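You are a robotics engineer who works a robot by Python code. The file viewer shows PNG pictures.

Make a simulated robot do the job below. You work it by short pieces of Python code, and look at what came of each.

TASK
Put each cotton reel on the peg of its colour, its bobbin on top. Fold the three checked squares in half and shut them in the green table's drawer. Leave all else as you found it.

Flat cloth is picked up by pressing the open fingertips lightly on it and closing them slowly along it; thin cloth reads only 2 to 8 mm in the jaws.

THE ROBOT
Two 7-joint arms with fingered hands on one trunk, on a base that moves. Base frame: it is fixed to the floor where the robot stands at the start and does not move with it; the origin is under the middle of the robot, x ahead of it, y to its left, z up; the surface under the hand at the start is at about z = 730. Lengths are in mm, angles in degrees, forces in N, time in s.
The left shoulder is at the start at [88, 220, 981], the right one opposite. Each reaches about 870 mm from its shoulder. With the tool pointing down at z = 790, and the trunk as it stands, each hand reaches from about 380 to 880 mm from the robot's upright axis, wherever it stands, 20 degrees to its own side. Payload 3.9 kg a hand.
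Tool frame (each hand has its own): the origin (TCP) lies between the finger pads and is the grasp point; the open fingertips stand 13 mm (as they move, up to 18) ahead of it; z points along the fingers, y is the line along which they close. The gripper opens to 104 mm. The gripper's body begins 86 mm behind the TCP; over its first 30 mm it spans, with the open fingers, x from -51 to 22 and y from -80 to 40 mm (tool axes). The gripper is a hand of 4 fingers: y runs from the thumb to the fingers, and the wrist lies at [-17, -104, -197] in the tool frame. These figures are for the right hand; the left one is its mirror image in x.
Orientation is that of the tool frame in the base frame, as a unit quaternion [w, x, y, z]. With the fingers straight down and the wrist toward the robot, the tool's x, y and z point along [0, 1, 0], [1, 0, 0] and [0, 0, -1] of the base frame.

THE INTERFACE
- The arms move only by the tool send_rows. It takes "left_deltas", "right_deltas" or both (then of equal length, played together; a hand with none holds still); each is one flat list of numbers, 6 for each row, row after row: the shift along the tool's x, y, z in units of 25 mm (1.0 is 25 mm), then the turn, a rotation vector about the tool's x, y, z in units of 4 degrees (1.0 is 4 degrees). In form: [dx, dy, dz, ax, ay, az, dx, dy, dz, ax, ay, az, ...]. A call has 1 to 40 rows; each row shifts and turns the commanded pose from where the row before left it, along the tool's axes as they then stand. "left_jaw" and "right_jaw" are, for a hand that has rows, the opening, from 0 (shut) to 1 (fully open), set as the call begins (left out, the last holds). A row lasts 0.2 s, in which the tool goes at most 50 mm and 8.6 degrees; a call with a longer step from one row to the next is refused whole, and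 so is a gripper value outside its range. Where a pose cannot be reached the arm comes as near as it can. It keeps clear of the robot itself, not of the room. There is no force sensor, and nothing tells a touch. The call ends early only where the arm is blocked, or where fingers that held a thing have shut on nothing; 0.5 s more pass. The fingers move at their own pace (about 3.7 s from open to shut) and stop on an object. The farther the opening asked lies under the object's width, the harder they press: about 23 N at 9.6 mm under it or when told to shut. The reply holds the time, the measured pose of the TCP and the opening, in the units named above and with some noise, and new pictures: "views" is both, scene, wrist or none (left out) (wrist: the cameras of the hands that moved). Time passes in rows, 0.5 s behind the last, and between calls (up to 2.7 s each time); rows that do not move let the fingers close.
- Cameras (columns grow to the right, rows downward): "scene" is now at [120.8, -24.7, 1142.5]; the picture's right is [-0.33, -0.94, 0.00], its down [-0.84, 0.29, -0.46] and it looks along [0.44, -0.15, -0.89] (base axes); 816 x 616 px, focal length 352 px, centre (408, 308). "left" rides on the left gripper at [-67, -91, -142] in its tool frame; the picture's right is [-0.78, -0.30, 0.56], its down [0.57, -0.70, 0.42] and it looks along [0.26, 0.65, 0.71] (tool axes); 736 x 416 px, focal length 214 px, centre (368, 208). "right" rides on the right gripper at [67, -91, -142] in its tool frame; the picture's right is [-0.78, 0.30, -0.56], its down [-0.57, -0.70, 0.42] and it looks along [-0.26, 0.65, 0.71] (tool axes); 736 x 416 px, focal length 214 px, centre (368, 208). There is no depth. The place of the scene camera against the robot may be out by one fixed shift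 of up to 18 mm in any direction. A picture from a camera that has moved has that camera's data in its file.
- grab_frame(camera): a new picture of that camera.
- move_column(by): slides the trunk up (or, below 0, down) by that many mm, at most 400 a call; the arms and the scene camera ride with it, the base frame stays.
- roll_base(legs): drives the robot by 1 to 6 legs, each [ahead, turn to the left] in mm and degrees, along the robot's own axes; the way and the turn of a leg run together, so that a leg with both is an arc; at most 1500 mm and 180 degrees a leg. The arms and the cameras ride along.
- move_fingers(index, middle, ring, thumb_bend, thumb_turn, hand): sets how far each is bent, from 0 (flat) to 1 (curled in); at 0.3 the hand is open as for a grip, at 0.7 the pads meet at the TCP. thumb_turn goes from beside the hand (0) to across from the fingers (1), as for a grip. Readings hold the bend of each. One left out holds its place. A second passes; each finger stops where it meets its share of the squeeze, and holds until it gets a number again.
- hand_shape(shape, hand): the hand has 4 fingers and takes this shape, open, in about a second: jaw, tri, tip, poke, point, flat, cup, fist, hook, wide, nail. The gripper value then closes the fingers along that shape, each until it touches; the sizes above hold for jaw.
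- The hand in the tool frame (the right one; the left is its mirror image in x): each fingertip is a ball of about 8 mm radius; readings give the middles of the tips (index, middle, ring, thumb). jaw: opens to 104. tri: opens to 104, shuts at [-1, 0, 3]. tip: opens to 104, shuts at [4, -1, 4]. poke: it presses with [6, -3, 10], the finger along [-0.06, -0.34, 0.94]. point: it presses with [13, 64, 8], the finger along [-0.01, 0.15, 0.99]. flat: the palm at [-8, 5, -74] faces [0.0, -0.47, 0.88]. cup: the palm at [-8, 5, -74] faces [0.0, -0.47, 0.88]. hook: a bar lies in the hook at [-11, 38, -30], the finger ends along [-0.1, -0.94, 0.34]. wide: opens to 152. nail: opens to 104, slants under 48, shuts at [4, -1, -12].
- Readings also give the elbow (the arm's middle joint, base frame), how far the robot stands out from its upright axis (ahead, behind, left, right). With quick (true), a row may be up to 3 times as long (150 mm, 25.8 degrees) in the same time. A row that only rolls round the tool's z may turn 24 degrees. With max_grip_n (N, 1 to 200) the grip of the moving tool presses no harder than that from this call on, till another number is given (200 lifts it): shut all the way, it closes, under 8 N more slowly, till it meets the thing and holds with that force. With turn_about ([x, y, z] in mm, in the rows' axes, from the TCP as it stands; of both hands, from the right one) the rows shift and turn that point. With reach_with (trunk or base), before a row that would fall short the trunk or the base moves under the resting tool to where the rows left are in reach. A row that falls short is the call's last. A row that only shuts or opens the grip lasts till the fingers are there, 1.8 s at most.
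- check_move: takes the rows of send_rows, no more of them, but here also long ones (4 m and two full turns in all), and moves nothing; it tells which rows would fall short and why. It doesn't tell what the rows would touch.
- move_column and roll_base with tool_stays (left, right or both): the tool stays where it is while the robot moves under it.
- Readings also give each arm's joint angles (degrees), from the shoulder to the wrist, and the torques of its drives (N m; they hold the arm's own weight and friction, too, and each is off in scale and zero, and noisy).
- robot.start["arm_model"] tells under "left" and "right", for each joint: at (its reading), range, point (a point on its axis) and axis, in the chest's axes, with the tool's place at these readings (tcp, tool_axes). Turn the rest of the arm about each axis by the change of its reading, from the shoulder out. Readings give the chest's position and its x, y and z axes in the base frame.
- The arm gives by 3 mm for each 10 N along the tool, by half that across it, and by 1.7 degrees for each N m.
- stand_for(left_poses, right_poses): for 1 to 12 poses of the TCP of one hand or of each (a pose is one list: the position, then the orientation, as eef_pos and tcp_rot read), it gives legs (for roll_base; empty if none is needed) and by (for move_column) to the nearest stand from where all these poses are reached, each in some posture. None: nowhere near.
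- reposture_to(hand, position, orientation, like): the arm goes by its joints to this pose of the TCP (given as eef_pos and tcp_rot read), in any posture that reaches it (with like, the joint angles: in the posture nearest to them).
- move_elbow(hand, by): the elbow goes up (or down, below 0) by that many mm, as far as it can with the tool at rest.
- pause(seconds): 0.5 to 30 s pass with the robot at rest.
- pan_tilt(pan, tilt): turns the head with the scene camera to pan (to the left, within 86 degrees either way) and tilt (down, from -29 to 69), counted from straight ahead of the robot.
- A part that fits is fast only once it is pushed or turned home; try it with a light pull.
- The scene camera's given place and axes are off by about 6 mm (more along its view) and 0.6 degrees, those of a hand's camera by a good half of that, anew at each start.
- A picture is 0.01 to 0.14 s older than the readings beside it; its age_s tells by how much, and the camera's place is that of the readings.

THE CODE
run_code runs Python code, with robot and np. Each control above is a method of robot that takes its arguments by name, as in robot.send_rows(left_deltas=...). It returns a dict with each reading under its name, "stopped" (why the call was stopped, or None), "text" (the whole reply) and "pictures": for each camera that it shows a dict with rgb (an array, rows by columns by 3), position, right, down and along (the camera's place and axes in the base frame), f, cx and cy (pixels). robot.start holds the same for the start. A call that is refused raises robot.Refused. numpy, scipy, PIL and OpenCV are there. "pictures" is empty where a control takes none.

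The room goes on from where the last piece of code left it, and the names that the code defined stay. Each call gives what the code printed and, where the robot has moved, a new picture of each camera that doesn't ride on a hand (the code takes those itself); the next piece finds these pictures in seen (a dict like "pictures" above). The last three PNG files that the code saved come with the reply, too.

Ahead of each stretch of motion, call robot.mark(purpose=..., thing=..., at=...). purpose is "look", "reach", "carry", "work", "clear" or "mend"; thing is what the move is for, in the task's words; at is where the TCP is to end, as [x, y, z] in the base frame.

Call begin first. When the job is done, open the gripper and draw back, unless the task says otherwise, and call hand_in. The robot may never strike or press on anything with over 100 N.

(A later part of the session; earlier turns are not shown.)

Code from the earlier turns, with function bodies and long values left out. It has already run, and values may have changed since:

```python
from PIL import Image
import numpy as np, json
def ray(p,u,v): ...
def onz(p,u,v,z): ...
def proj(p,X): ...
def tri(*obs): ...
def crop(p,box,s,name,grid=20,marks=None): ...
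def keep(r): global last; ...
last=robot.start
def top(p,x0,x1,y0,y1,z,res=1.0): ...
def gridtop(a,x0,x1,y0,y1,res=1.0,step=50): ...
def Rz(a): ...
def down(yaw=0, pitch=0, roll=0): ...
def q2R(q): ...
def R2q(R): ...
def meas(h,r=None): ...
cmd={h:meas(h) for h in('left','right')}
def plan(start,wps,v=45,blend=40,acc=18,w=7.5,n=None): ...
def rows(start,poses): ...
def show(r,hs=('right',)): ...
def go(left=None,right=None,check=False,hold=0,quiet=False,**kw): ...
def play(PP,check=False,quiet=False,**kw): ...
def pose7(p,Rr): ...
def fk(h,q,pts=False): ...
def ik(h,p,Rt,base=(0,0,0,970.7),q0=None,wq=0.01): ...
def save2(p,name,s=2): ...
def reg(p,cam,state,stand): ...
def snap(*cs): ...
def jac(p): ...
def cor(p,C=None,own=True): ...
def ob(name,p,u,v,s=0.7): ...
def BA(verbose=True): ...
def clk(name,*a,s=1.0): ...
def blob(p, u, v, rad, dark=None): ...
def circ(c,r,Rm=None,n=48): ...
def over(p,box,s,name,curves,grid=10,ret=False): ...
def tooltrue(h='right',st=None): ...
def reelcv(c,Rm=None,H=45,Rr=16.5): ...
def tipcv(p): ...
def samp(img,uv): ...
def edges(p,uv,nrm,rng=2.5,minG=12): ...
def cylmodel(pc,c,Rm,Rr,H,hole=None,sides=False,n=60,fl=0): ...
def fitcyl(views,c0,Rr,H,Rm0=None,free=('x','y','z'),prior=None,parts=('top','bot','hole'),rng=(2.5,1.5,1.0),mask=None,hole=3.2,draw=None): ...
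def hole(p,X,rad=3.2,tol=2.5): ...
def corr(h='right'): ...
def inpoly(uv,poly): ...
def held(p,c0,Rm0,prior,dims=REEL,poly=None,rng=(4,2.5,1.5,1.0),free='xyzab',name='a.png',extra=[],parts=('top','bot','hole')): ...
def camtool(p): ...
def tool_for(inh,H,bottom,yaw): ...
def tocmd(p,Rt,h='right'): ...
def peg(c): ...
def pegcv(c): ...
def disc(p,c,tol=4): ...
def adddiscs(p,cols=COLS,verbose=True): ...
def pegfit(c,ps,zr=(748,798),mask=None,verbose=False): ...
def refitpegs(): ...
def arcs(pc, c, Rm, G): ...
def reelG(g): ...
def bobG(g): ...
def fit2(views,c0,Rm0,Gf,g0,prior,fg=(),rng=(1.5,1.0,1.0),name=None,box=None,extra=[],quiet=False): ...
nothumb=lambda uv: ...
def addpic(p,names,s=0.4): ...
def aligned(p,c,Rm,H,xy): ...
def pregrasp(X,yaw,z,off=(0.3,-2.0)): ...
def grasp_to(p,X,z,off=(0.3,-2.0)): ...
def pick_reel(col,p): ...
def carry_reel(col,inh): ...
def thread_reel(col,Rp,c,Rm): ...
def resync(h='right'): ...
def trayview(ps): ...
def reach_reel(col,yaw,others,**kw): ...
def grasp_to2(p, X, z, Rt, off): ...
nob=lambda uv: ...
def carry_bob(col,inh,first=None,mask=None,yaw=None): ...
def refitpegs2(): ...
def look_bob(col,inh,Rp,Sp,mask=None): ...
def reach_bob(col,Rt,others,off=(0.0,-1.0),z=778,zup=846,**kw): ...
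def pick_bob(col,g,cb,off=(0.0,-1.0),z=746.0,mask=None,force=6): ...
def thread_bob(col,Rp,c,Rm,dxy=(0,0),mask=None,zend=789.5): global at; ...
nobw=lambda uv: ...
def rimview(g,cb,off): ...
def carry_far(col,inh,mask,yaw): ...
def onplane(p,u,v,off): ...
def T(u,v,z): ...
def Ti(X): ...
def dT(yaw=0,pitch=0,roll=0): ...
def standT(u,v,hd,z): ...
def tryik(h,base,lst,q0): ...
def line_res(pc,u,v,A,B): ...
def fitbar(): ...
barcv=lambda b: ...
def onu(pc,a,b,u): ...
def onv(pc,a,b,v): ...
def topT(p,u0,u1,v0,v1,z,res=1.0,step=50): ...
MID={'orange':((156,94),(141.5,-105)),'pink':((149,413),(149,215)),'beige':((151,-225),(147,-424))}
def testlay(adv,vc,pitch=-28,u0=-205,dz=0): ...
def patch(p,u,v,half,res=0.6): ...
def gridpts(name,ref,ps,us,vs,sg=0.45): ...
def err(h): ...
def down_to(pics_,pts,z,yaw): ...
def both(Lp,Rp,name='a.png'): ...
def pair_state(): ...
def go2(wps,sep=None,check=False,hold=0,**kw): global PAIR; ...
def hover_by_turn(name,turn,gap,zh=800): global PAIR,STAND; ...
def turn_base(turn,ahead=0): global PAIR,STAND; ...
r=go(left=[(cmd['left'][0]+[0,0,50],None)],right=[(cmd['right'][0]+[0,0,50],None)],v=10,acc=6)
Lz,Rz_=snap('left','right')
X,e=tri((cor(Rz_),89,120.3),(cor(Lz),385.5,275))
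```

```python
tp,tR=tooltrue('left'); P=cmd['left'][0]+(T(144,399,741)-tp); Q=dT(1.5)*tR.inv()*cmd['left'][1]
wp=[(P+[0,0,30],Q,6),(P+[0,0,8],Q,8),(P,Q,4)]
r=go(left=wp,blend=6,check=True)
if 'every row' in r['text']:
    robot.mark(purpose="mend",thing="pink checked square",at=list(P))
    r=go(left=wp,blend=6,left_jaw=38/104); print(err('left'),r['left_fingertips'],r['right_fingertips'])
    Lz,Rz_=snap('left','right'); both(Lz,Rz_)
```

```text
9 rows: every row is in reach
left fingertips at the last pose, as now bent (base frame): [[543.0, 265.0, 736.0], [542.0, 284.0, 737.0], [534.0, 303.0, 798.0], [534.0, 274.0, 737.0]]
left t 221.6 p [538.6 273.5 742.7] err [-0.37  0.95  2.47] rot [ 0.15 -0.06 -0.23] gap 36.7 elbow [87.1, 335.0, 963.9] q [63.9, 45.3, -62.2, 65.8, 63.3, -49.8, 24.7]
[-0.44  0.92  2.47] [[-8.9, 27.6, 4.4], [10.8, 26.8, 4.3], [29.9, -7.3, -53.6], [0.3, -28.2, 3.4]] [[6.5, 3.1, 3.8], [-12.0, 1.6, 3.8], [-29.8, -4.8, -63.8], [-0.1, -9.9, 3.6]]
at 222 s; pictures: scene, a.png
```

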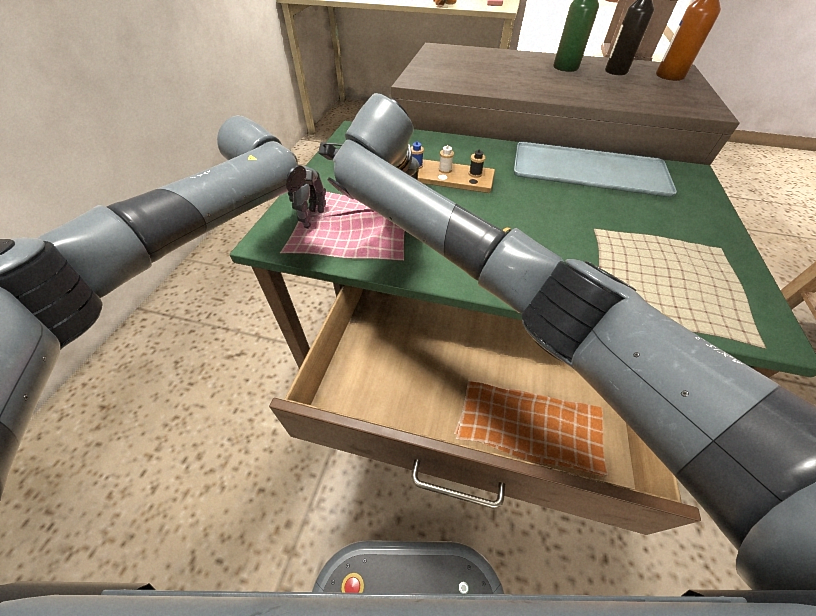

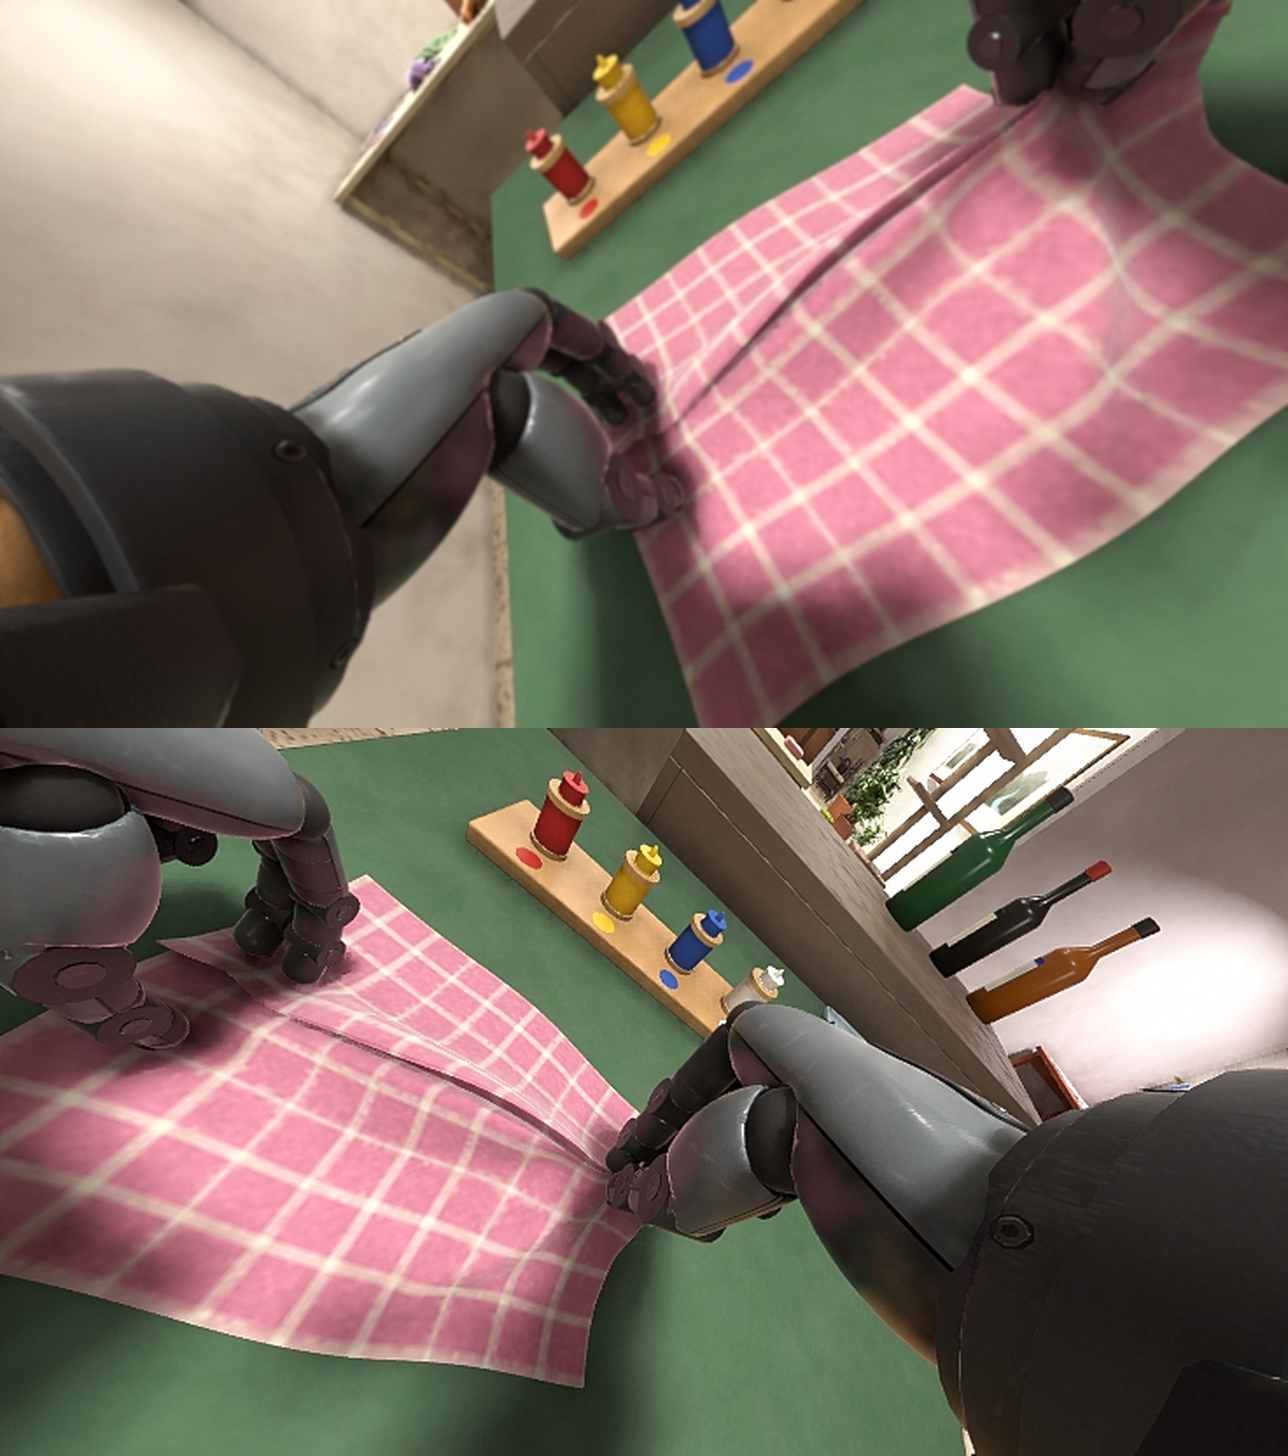

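```python
r=go(left=[cmd['left']],left_jaw=0.0,max_grip_n=20); print(r['left_fingertips'],r['right_fingertips'])
Lz,Rz_=snap('left','right')
over(cor(Rz_),(20,70,240,230),6,'a.png',[],grid=10)
Image.fromarray(np.hstack([topT(p,20,280,300,460,729.0,0.4,step=10) for p in(Lz,Rz_)])).save('b.png')
```

```text
left t 224.1 p [538.  272.7 743.4] err [-0.97  0.15  3.17] rot [ 0.14 -0.22 -0.23] gap 0.0 elbow [86.0, 334.7, 964.1] q [63.8, 45.4, -62.2, 66.1, 63.2, -49.8, 24.9]
[[-6.8, 3.0, 4.6], [11.5, 0.8, 3.3], [30.4, -6.5, -58.9], [-0.2, -11.4, 4.4]] [[6.5, 3.1, 3.8], [-12.0, 1.6, 3.8], [-29.8, -4.8, -63.8], [-0.1, -9.9, 3.6]]
at 224 s; pictures: scene, a.png, b.png
```

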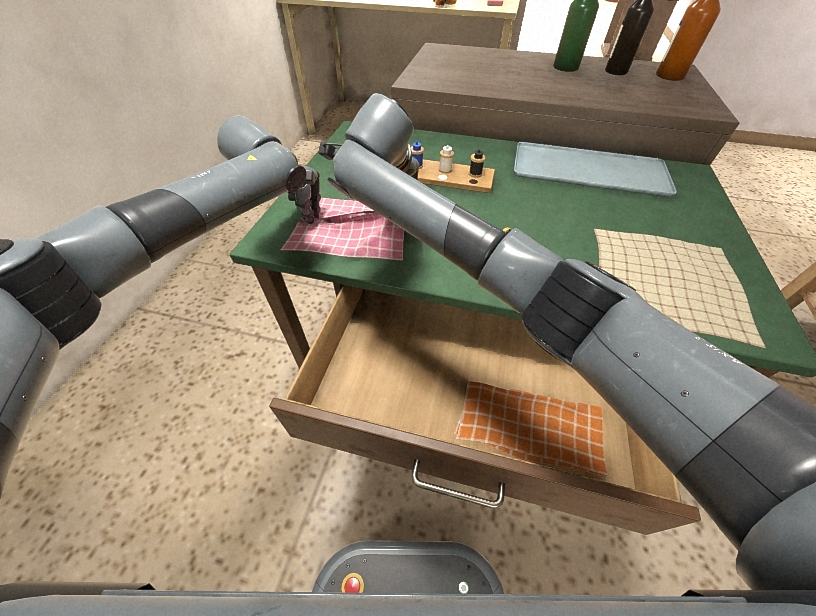

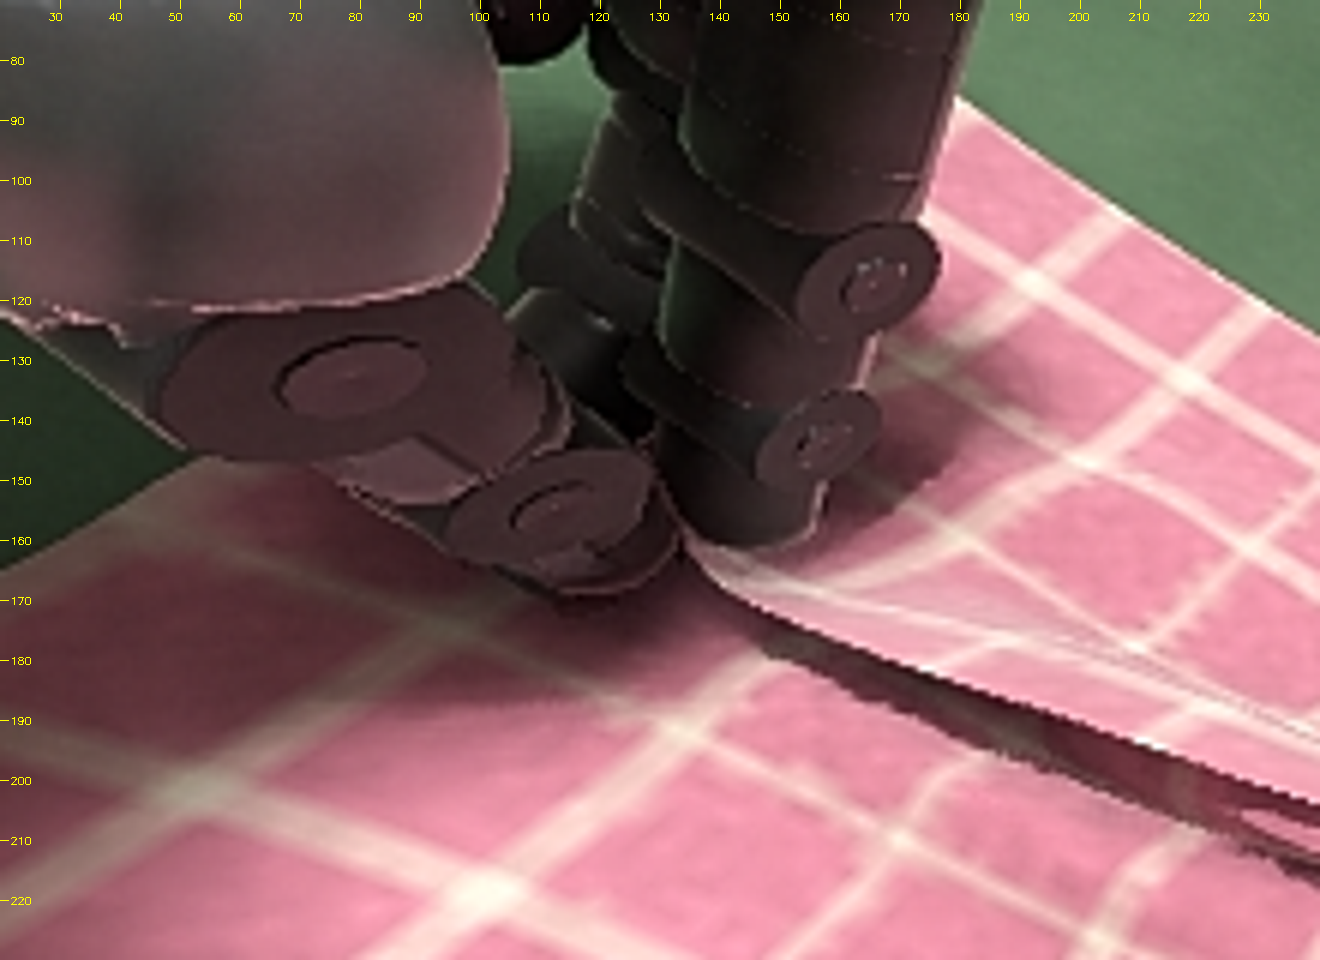

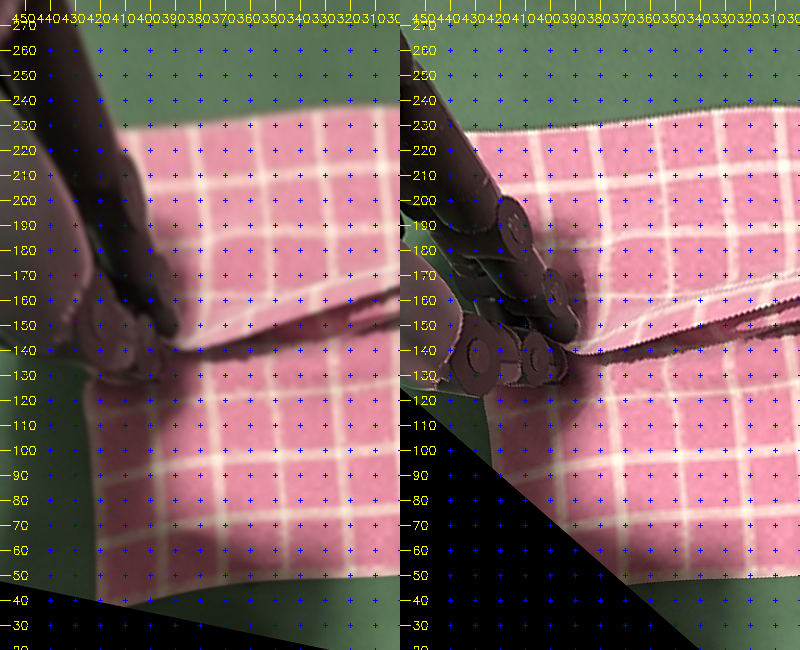

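```python
Image.fromarray(np.hstack([topT(p,10,280,160,460,729.0,0.4,step=20) for p in(Lz,Rz_)])).save('b.png')
for h in cmd: print(h,Ti(tooltrue(h)[0]))
```

```text
left [143.84 398.43 744.48]
right [149.   214.71 791.29]
at 224 s; pictures: b.png
```

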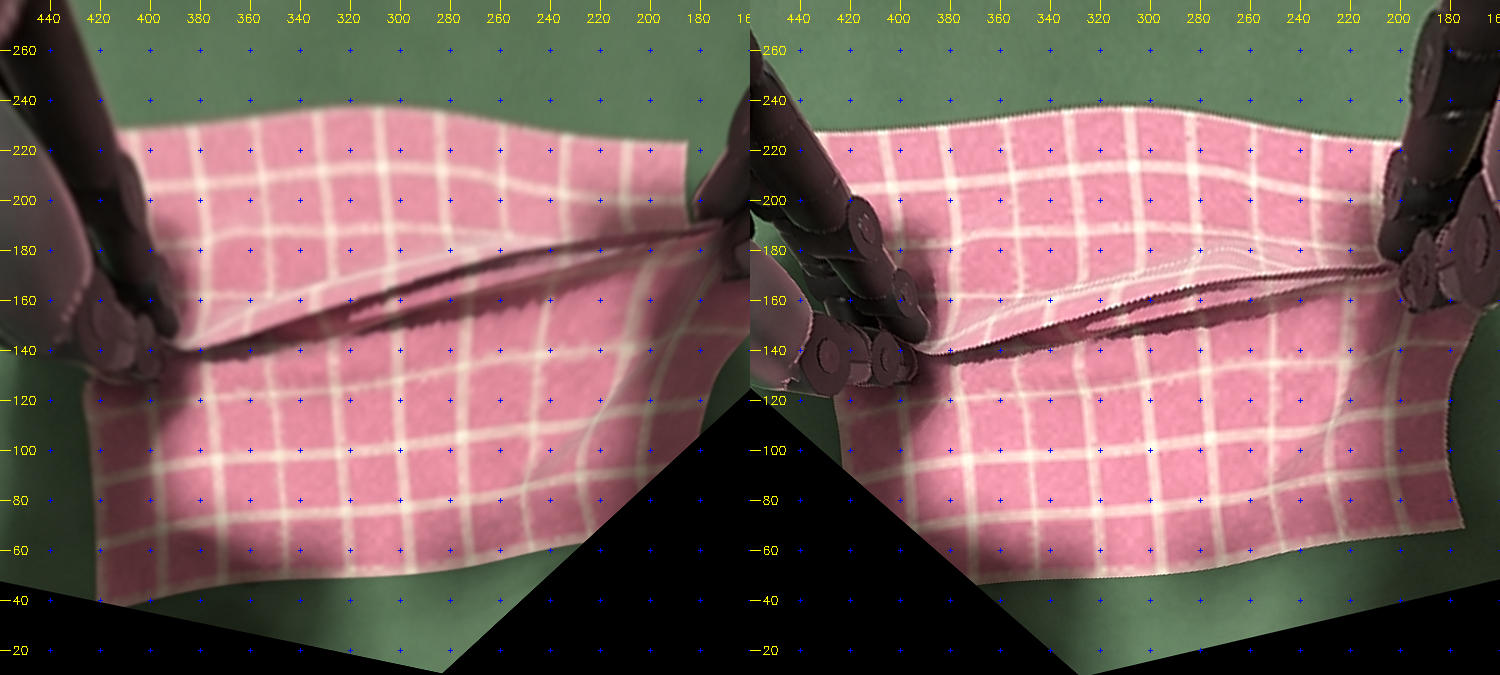

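```python
Lp,Rp,Sp=snap('left','right','scene')
both(Lp,Rp)
Image.fromarray(Sp['rgb']).resize((1632,1232),Image.LANCZOS).save('b.png')
Image.fromarray(topT(Sp,-20,300,130,480,729,0.35,20)).save('c.png')
for h in cmd: print(h,Ti(tooltrue(h)[0]),err(h),last[h+'_opening'] if h+'_opening' in last else None)
print([k for k in last.keys()])
print(MID)
```

```text
left [143.84 398.43 744.48] [-0.98  0.08  3.17] None
right [149.   214.71 791.29] [-0.48 -0.24  0.22] None
['stopped', 'text', 'clock', 'left_eef_pos', 'left_tcp_rot', 'left_finger_gap', 'left_shape', 'left_bend', 'left_fingertips', 'left_joint angles', 'left_joint torques', 'left_elbow', 'right_eef_pos', 'right_tcp_rot', 'right_finger_gap', 'right_shape', 'right_bend', 'right_fingertips', 'right_joint angles', 'right_joint torques', 'right_elbow', "left joints allow a turn about the tool's z of", 'trunk travel left (down, up)', 'robot x, y, heading', 'stands out', 'chest position', 'chest axes', 'head pan, tilt', 'pictures']
{'orange': ((156, 94), (141.5, -105)), 'pink': ((149, 412), (149, 215)), 'beige': ((151, -225), (147, -424))}
at 224 s; pictures: a.png, b.png, c.png
```

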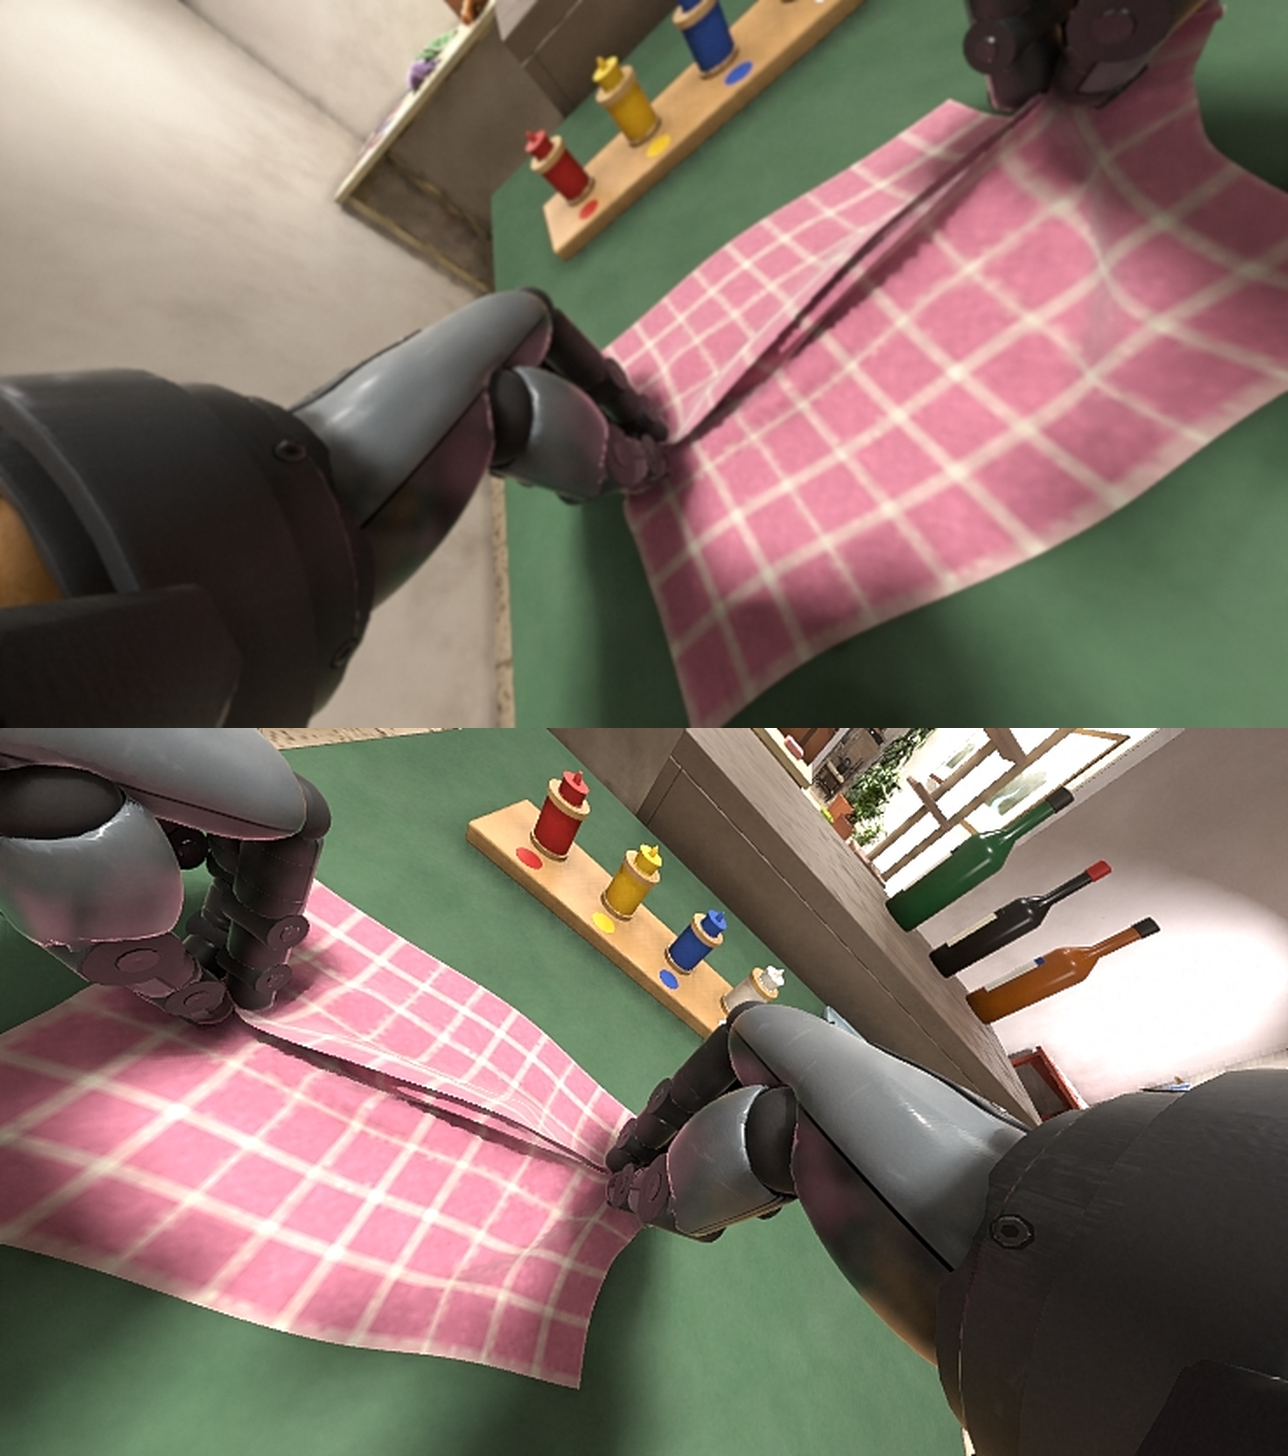

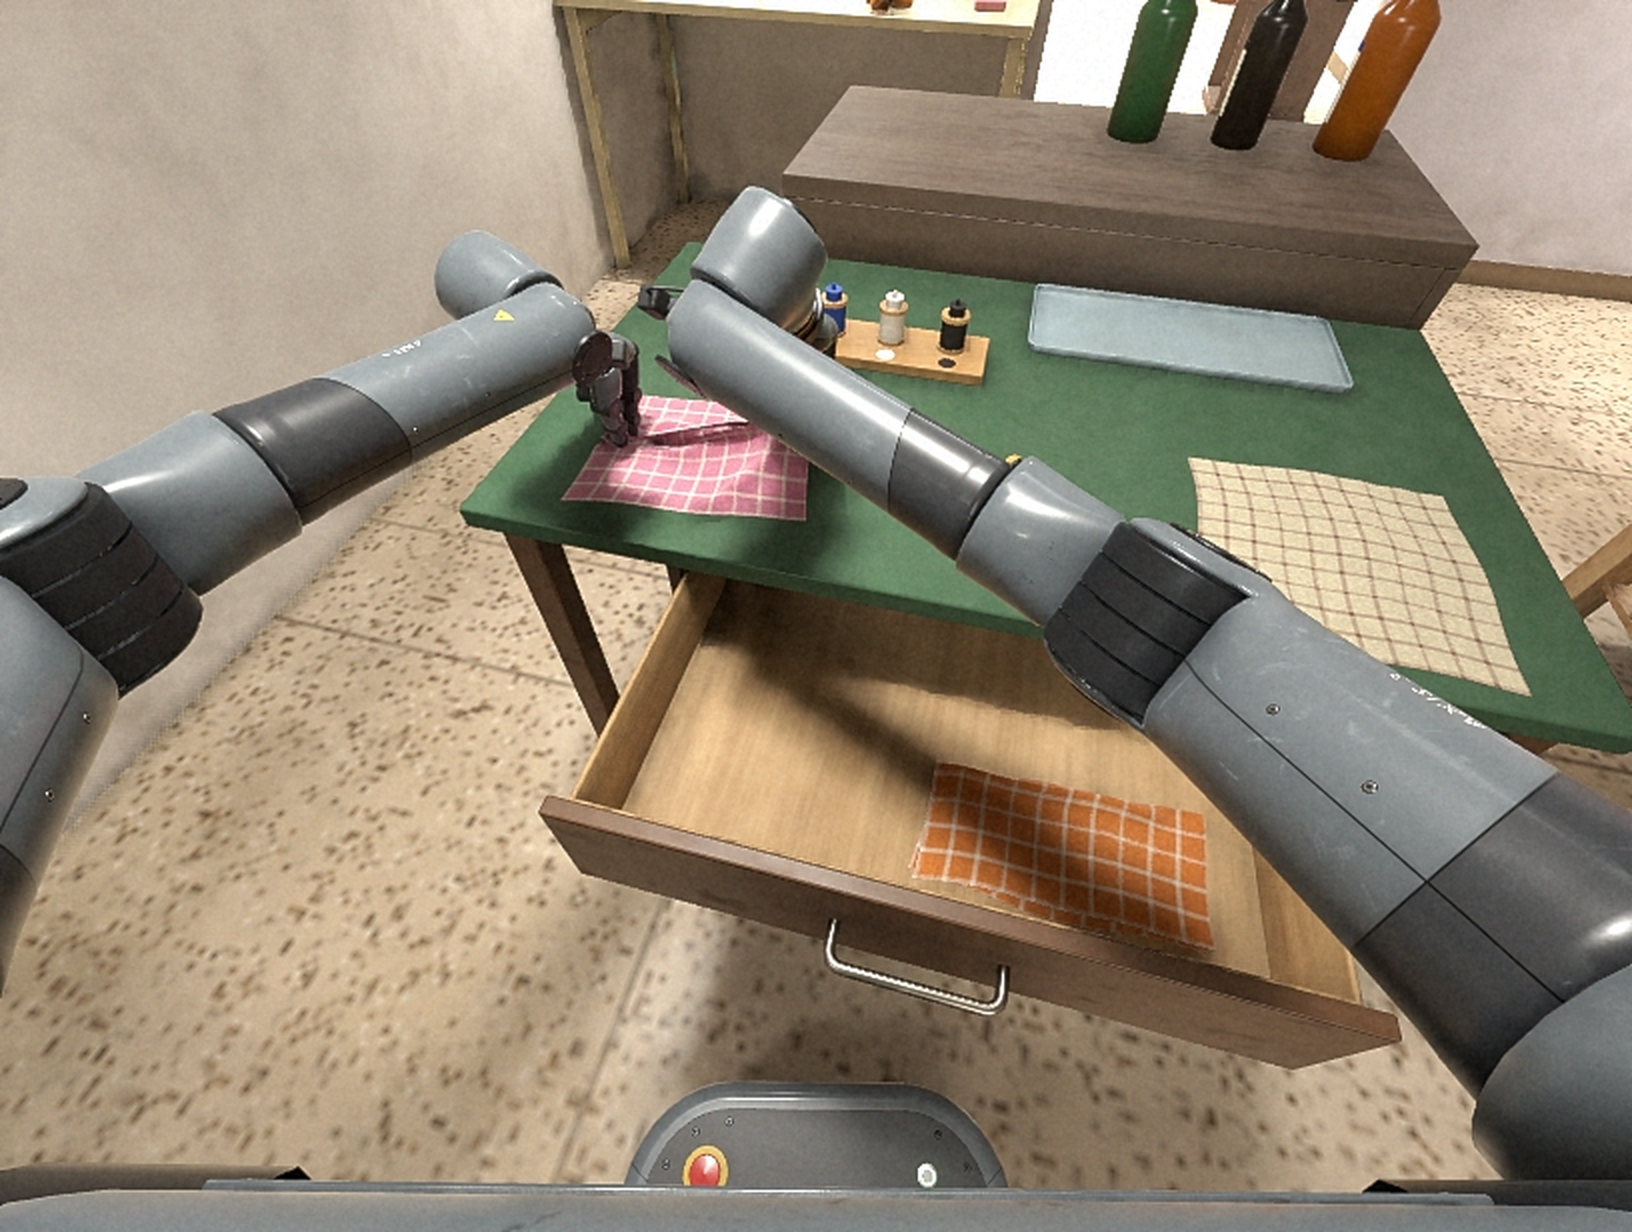

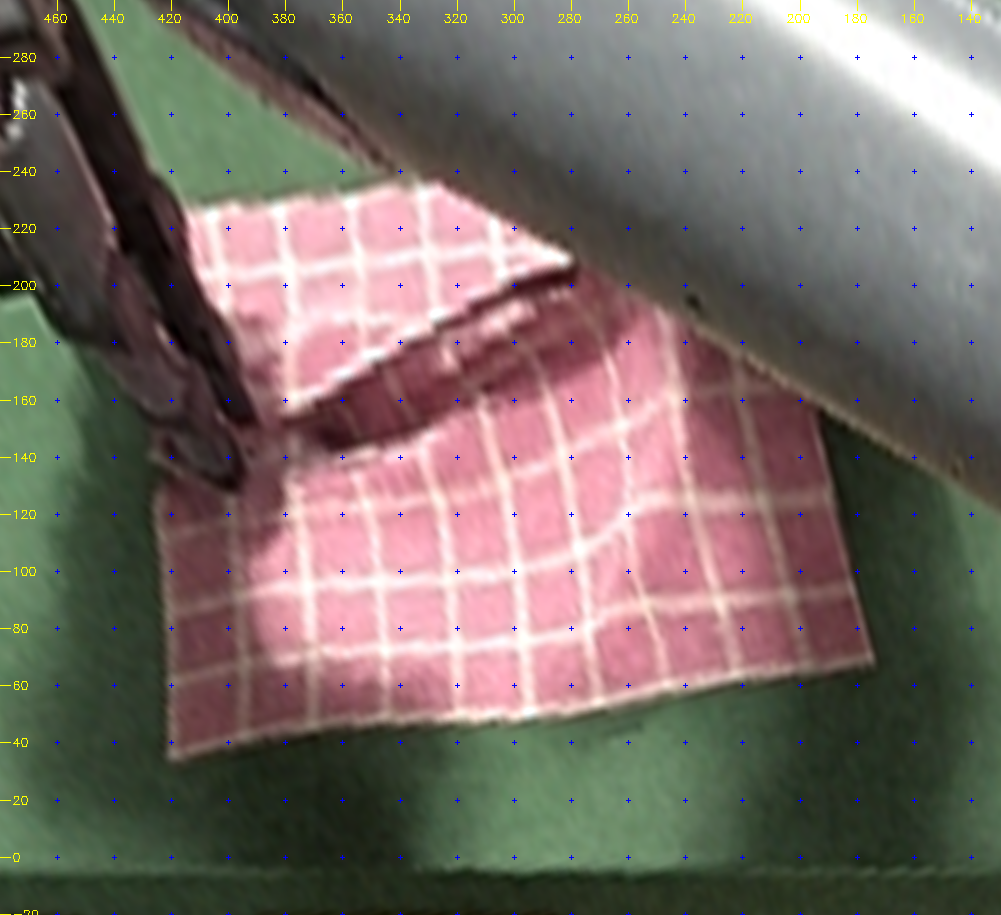

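```python
tp,tR=camtool(Rp); P=cmd['right'][0]+(T(147,204,741.5)-tp)
print(Ti(tp),Ti(camtool(Lp)[0]),last['left_finger_gap'],last['right_finger_gap'])
robot.mark(purpose="mend",thing="pink checked square",at=list(T(147,204,742)))
r=go(right=[(P+[0,0,9],None,14),(P,None,4)],blend=0)
for h in cmd: print(h,Ti(tooltrue(h)[0]),err(h))
Lp,Rp,Sp=snap('left','right','scene')
both(Lp,Rp)
Image.fromarray(topT(Sp,-20,300,130,480,729,0.35,20)).save('c.png')
```

```text
[149.   214.71 791.29] [143.84 398.43 744.48] 0.0 0.0
right t 225.8 p [527.3  75.4 744. ] err [-0.69  0.83  4.21] rot [-0.05 -0.42  0.27] gap 0.0 elbow [191.0, -193.1, 907.0] q [63.5, 6.6, -50.6, 55.5, 18.0, -77.4, 67.8]
left [143.86 398.13 744.38] [-0.95 -0.22  3.07]
right [146.88 205.03 745.58] [-0.75  0.78  4.21]
at 226 s; pictures: scene, a.png, c.png
```

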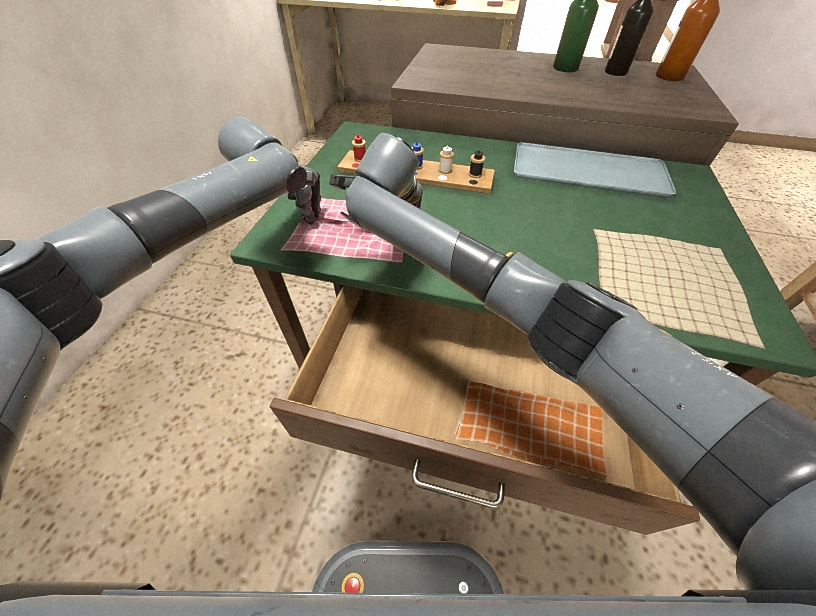

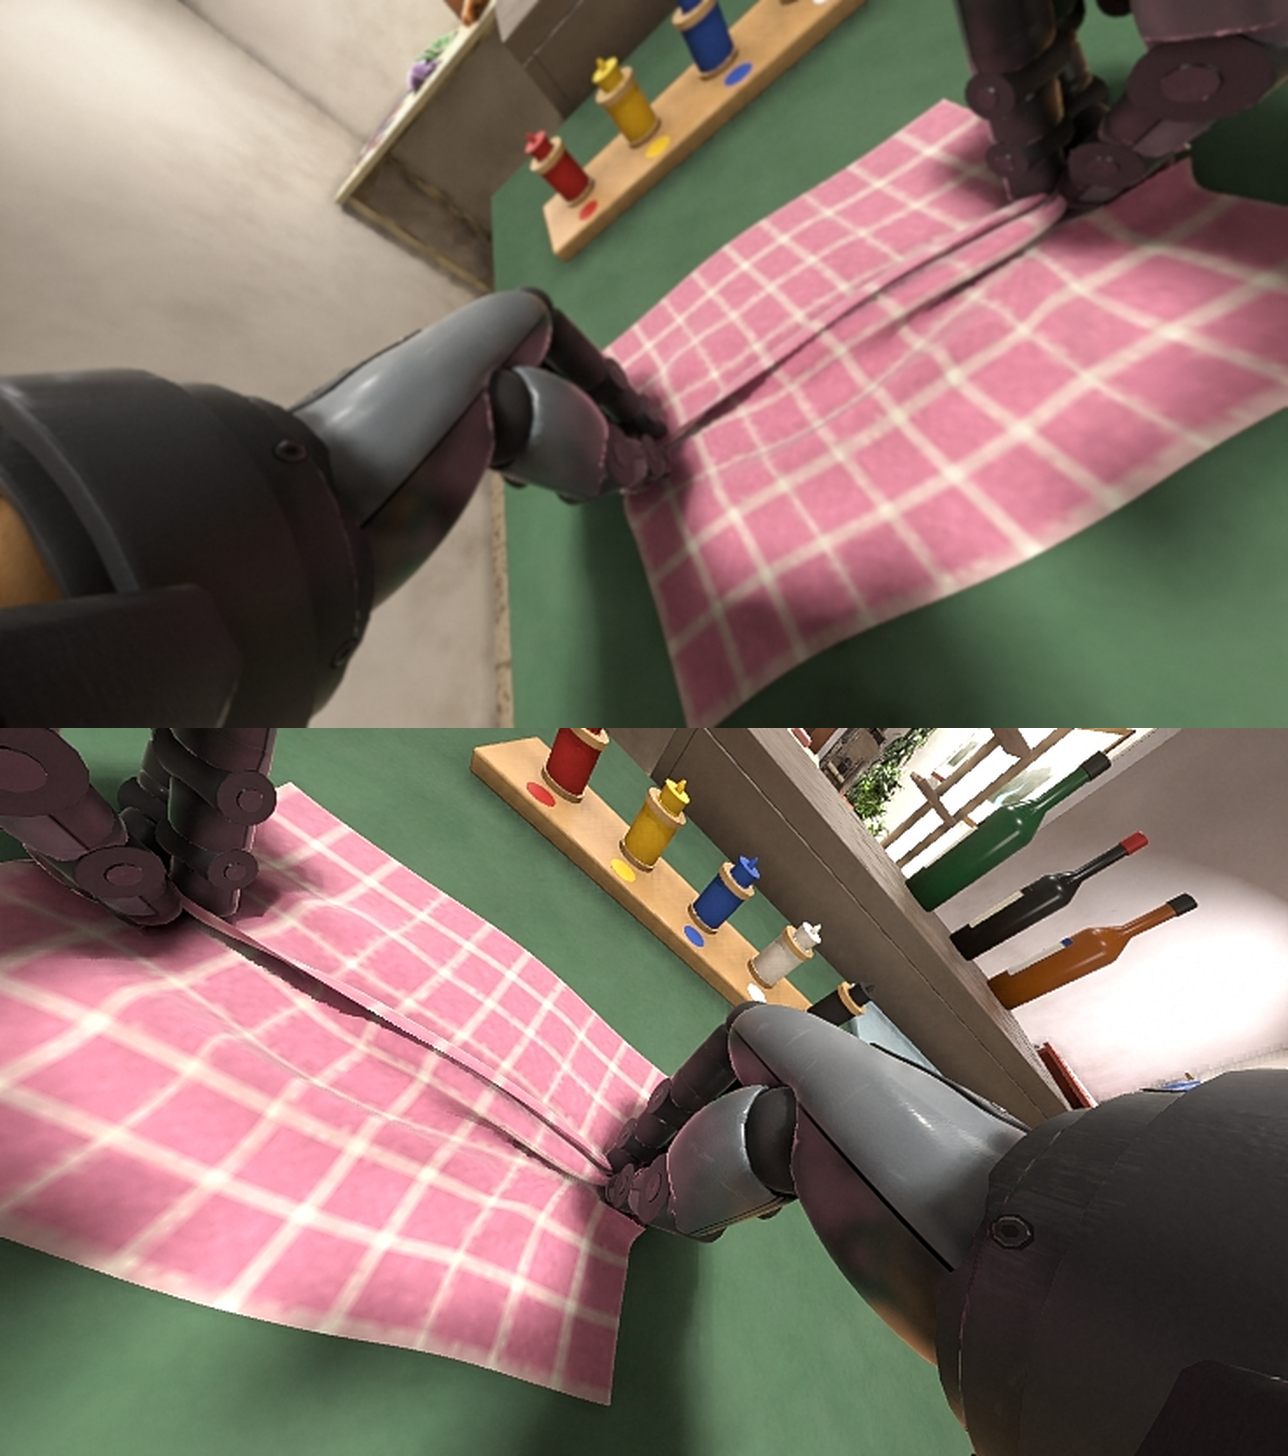

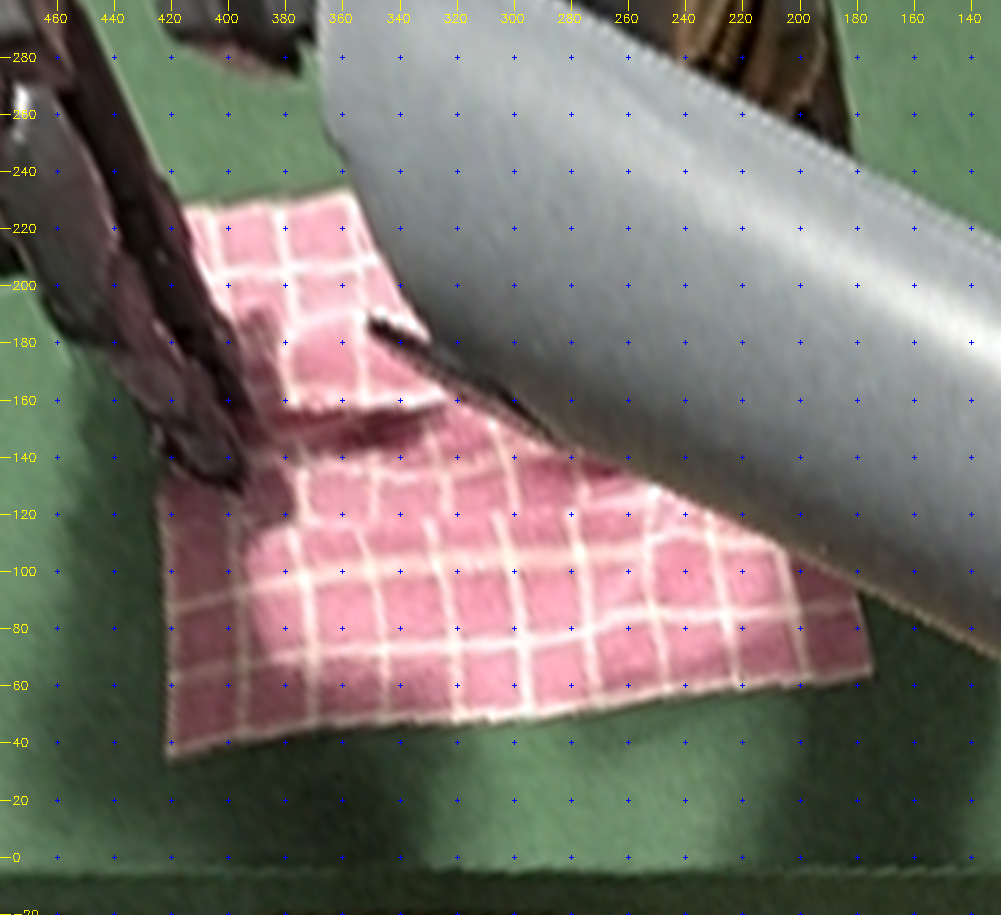

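```python
robot.mark(purpose="mend",thing="pink checked square",at=list(T(147,204,742)))
r=go(left=[(cmd['left'][0]+[0,0,1.0],None,4)],right=[(cmd['right'][0]+[0,0,1.5],None,4)],blend=0,hold=12,left_jaw=72/104,right_jaw=72/104)
for h in cmd: print(h,Ti(tooltrue(h)[0]),err(h),last[h+'_finger_gap'])
Lp,Rp,Sp=snap('left','right','scene')
both(Lp,Rp)
Image.fromarray(topT(Sp,-20,300,130,480,729,0.35,20)).save('c.png')
```

```text
left t 228.9 p [538.2 273.4 742.4] err [-0.77  0.85  1.17] rot [ 0.14 -0.22 -0.23] gap 73.1 elbow [85.9, 335.9, 965.1] q [63.6, 45.4, -62.2, 66.2, 62.9, -49.5, 25.1]
right t 228.9 p [527.2  74.5 741.5] err [-0.79 -0.07  0.21] rot [-0.21 -0.09  0.19] gap 59.0 elbow [190.0, -193.1, 906.0] q [63.4, 6.6, -50.6, 55.4, 18.1, -77.5, 67.8]
left [143.99 399.14 743.48] [-0.83  0.79  1.17] 73.1
right [146.84 204.13 743.08] [-0.79 -0.13  0.21] 59.0
at 229 s; pictures: scene, a.png, c.png
```

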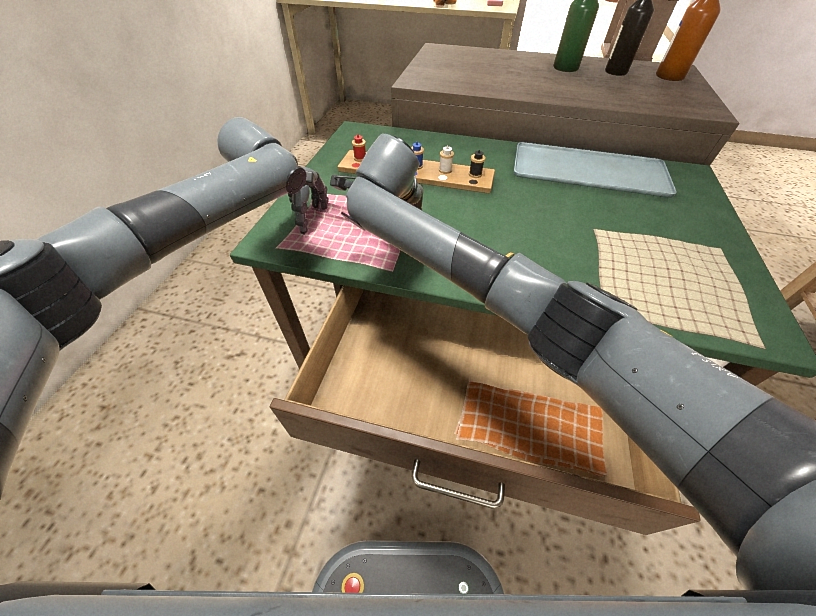

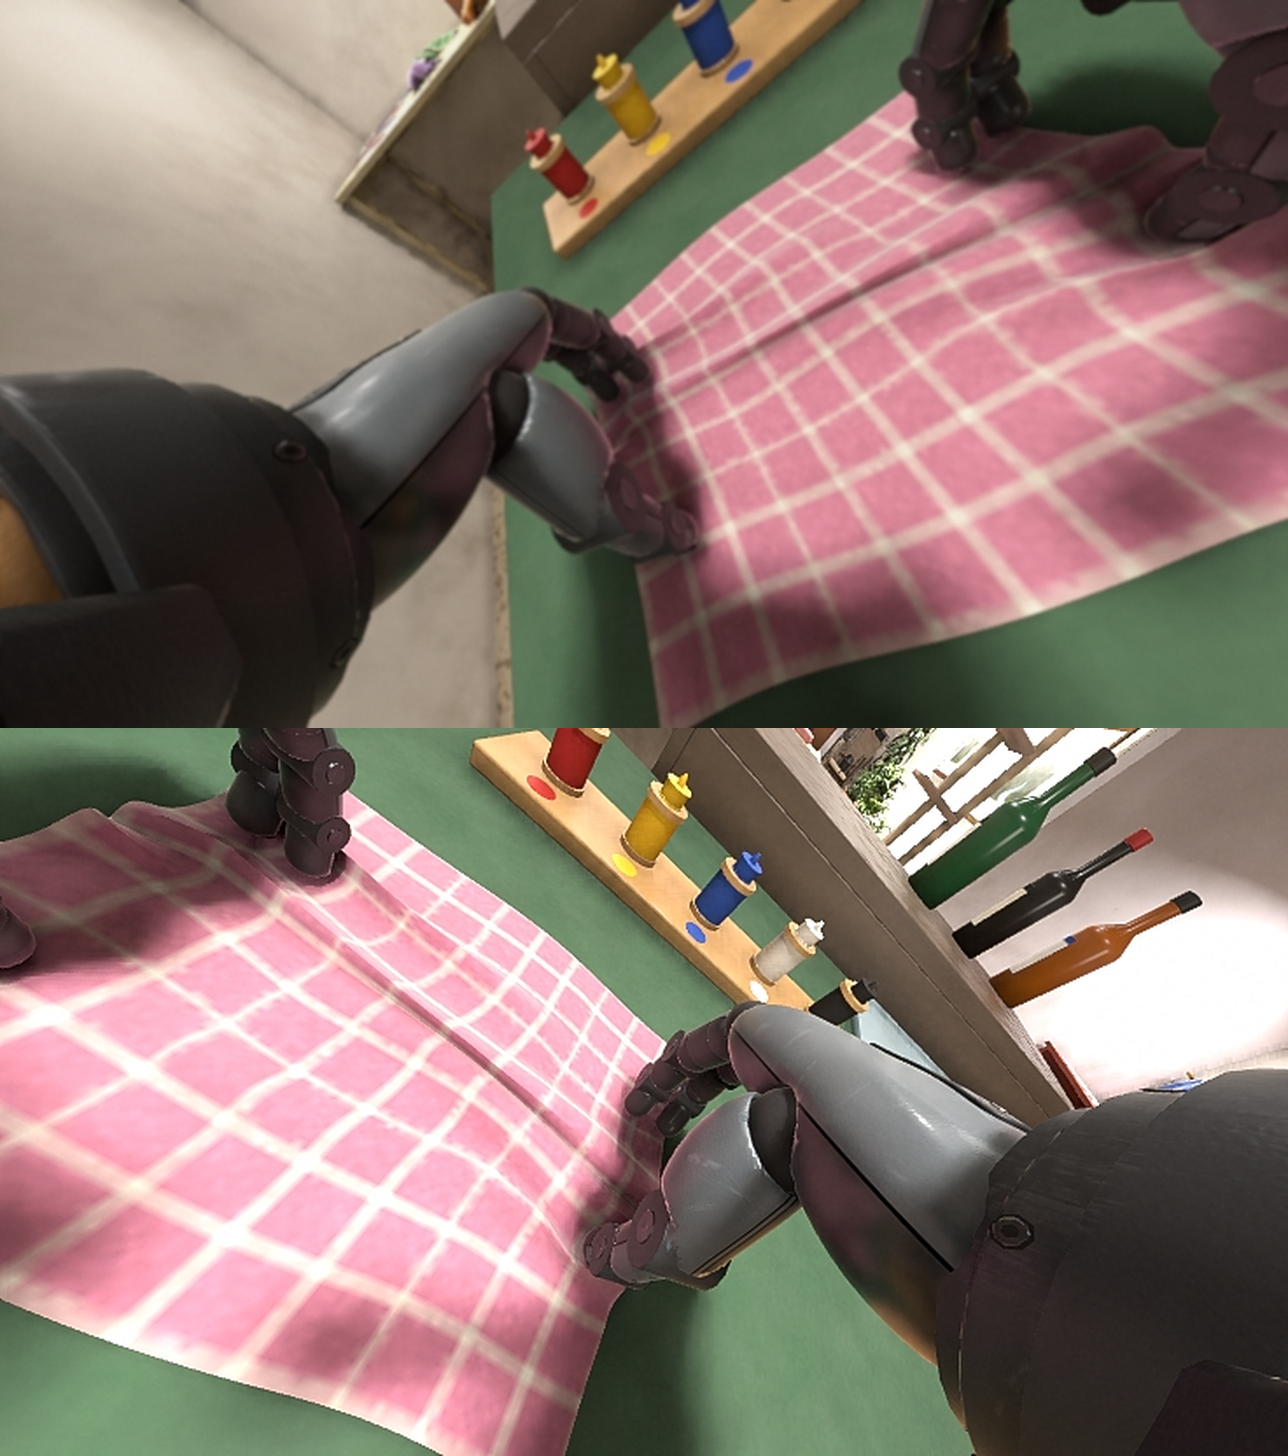

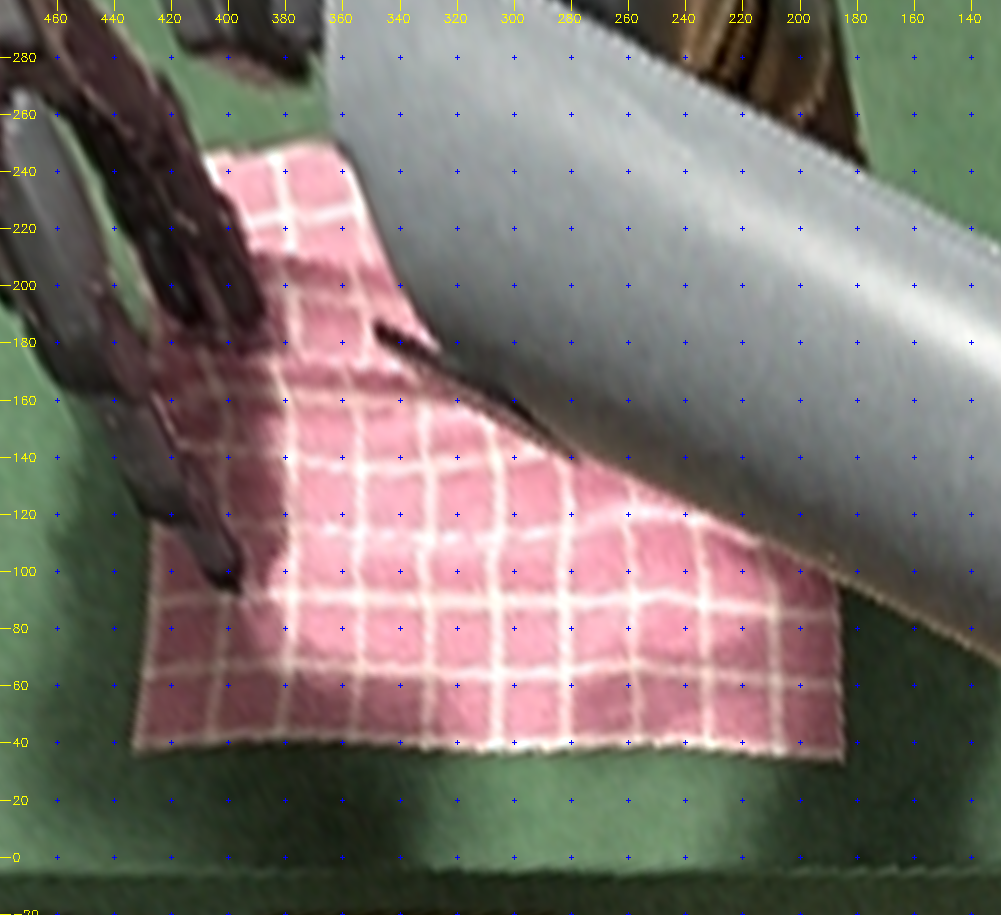

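```python
Lp,Rp,Sp=snap('left','right','scene')
print(last['right_finger_gap'],last['left_fingertips'],last['right_fingertips'])
Image.fromarray(topT(Lp,10,290,150,450,730,0.28,20)).save('a.png')
Image.fromarray(topT(Rp,10,290,150,450,730,0.28,20)).save('b.png')
```

```text
59.0 [[-11.6, 42.7, 4.8], [12.1, 45.0, 2.8], [29.5, -6.5, -53.7], [-0.6, -45.3, 2.3]] [[10.0, 36.8, 4.8], [-10.9, 39.0, 2.3], [-30.2, -6.2, -54.9], [0.2, -36.8, 3.4]]
at 229 s; pictures: a.png, b.png
```

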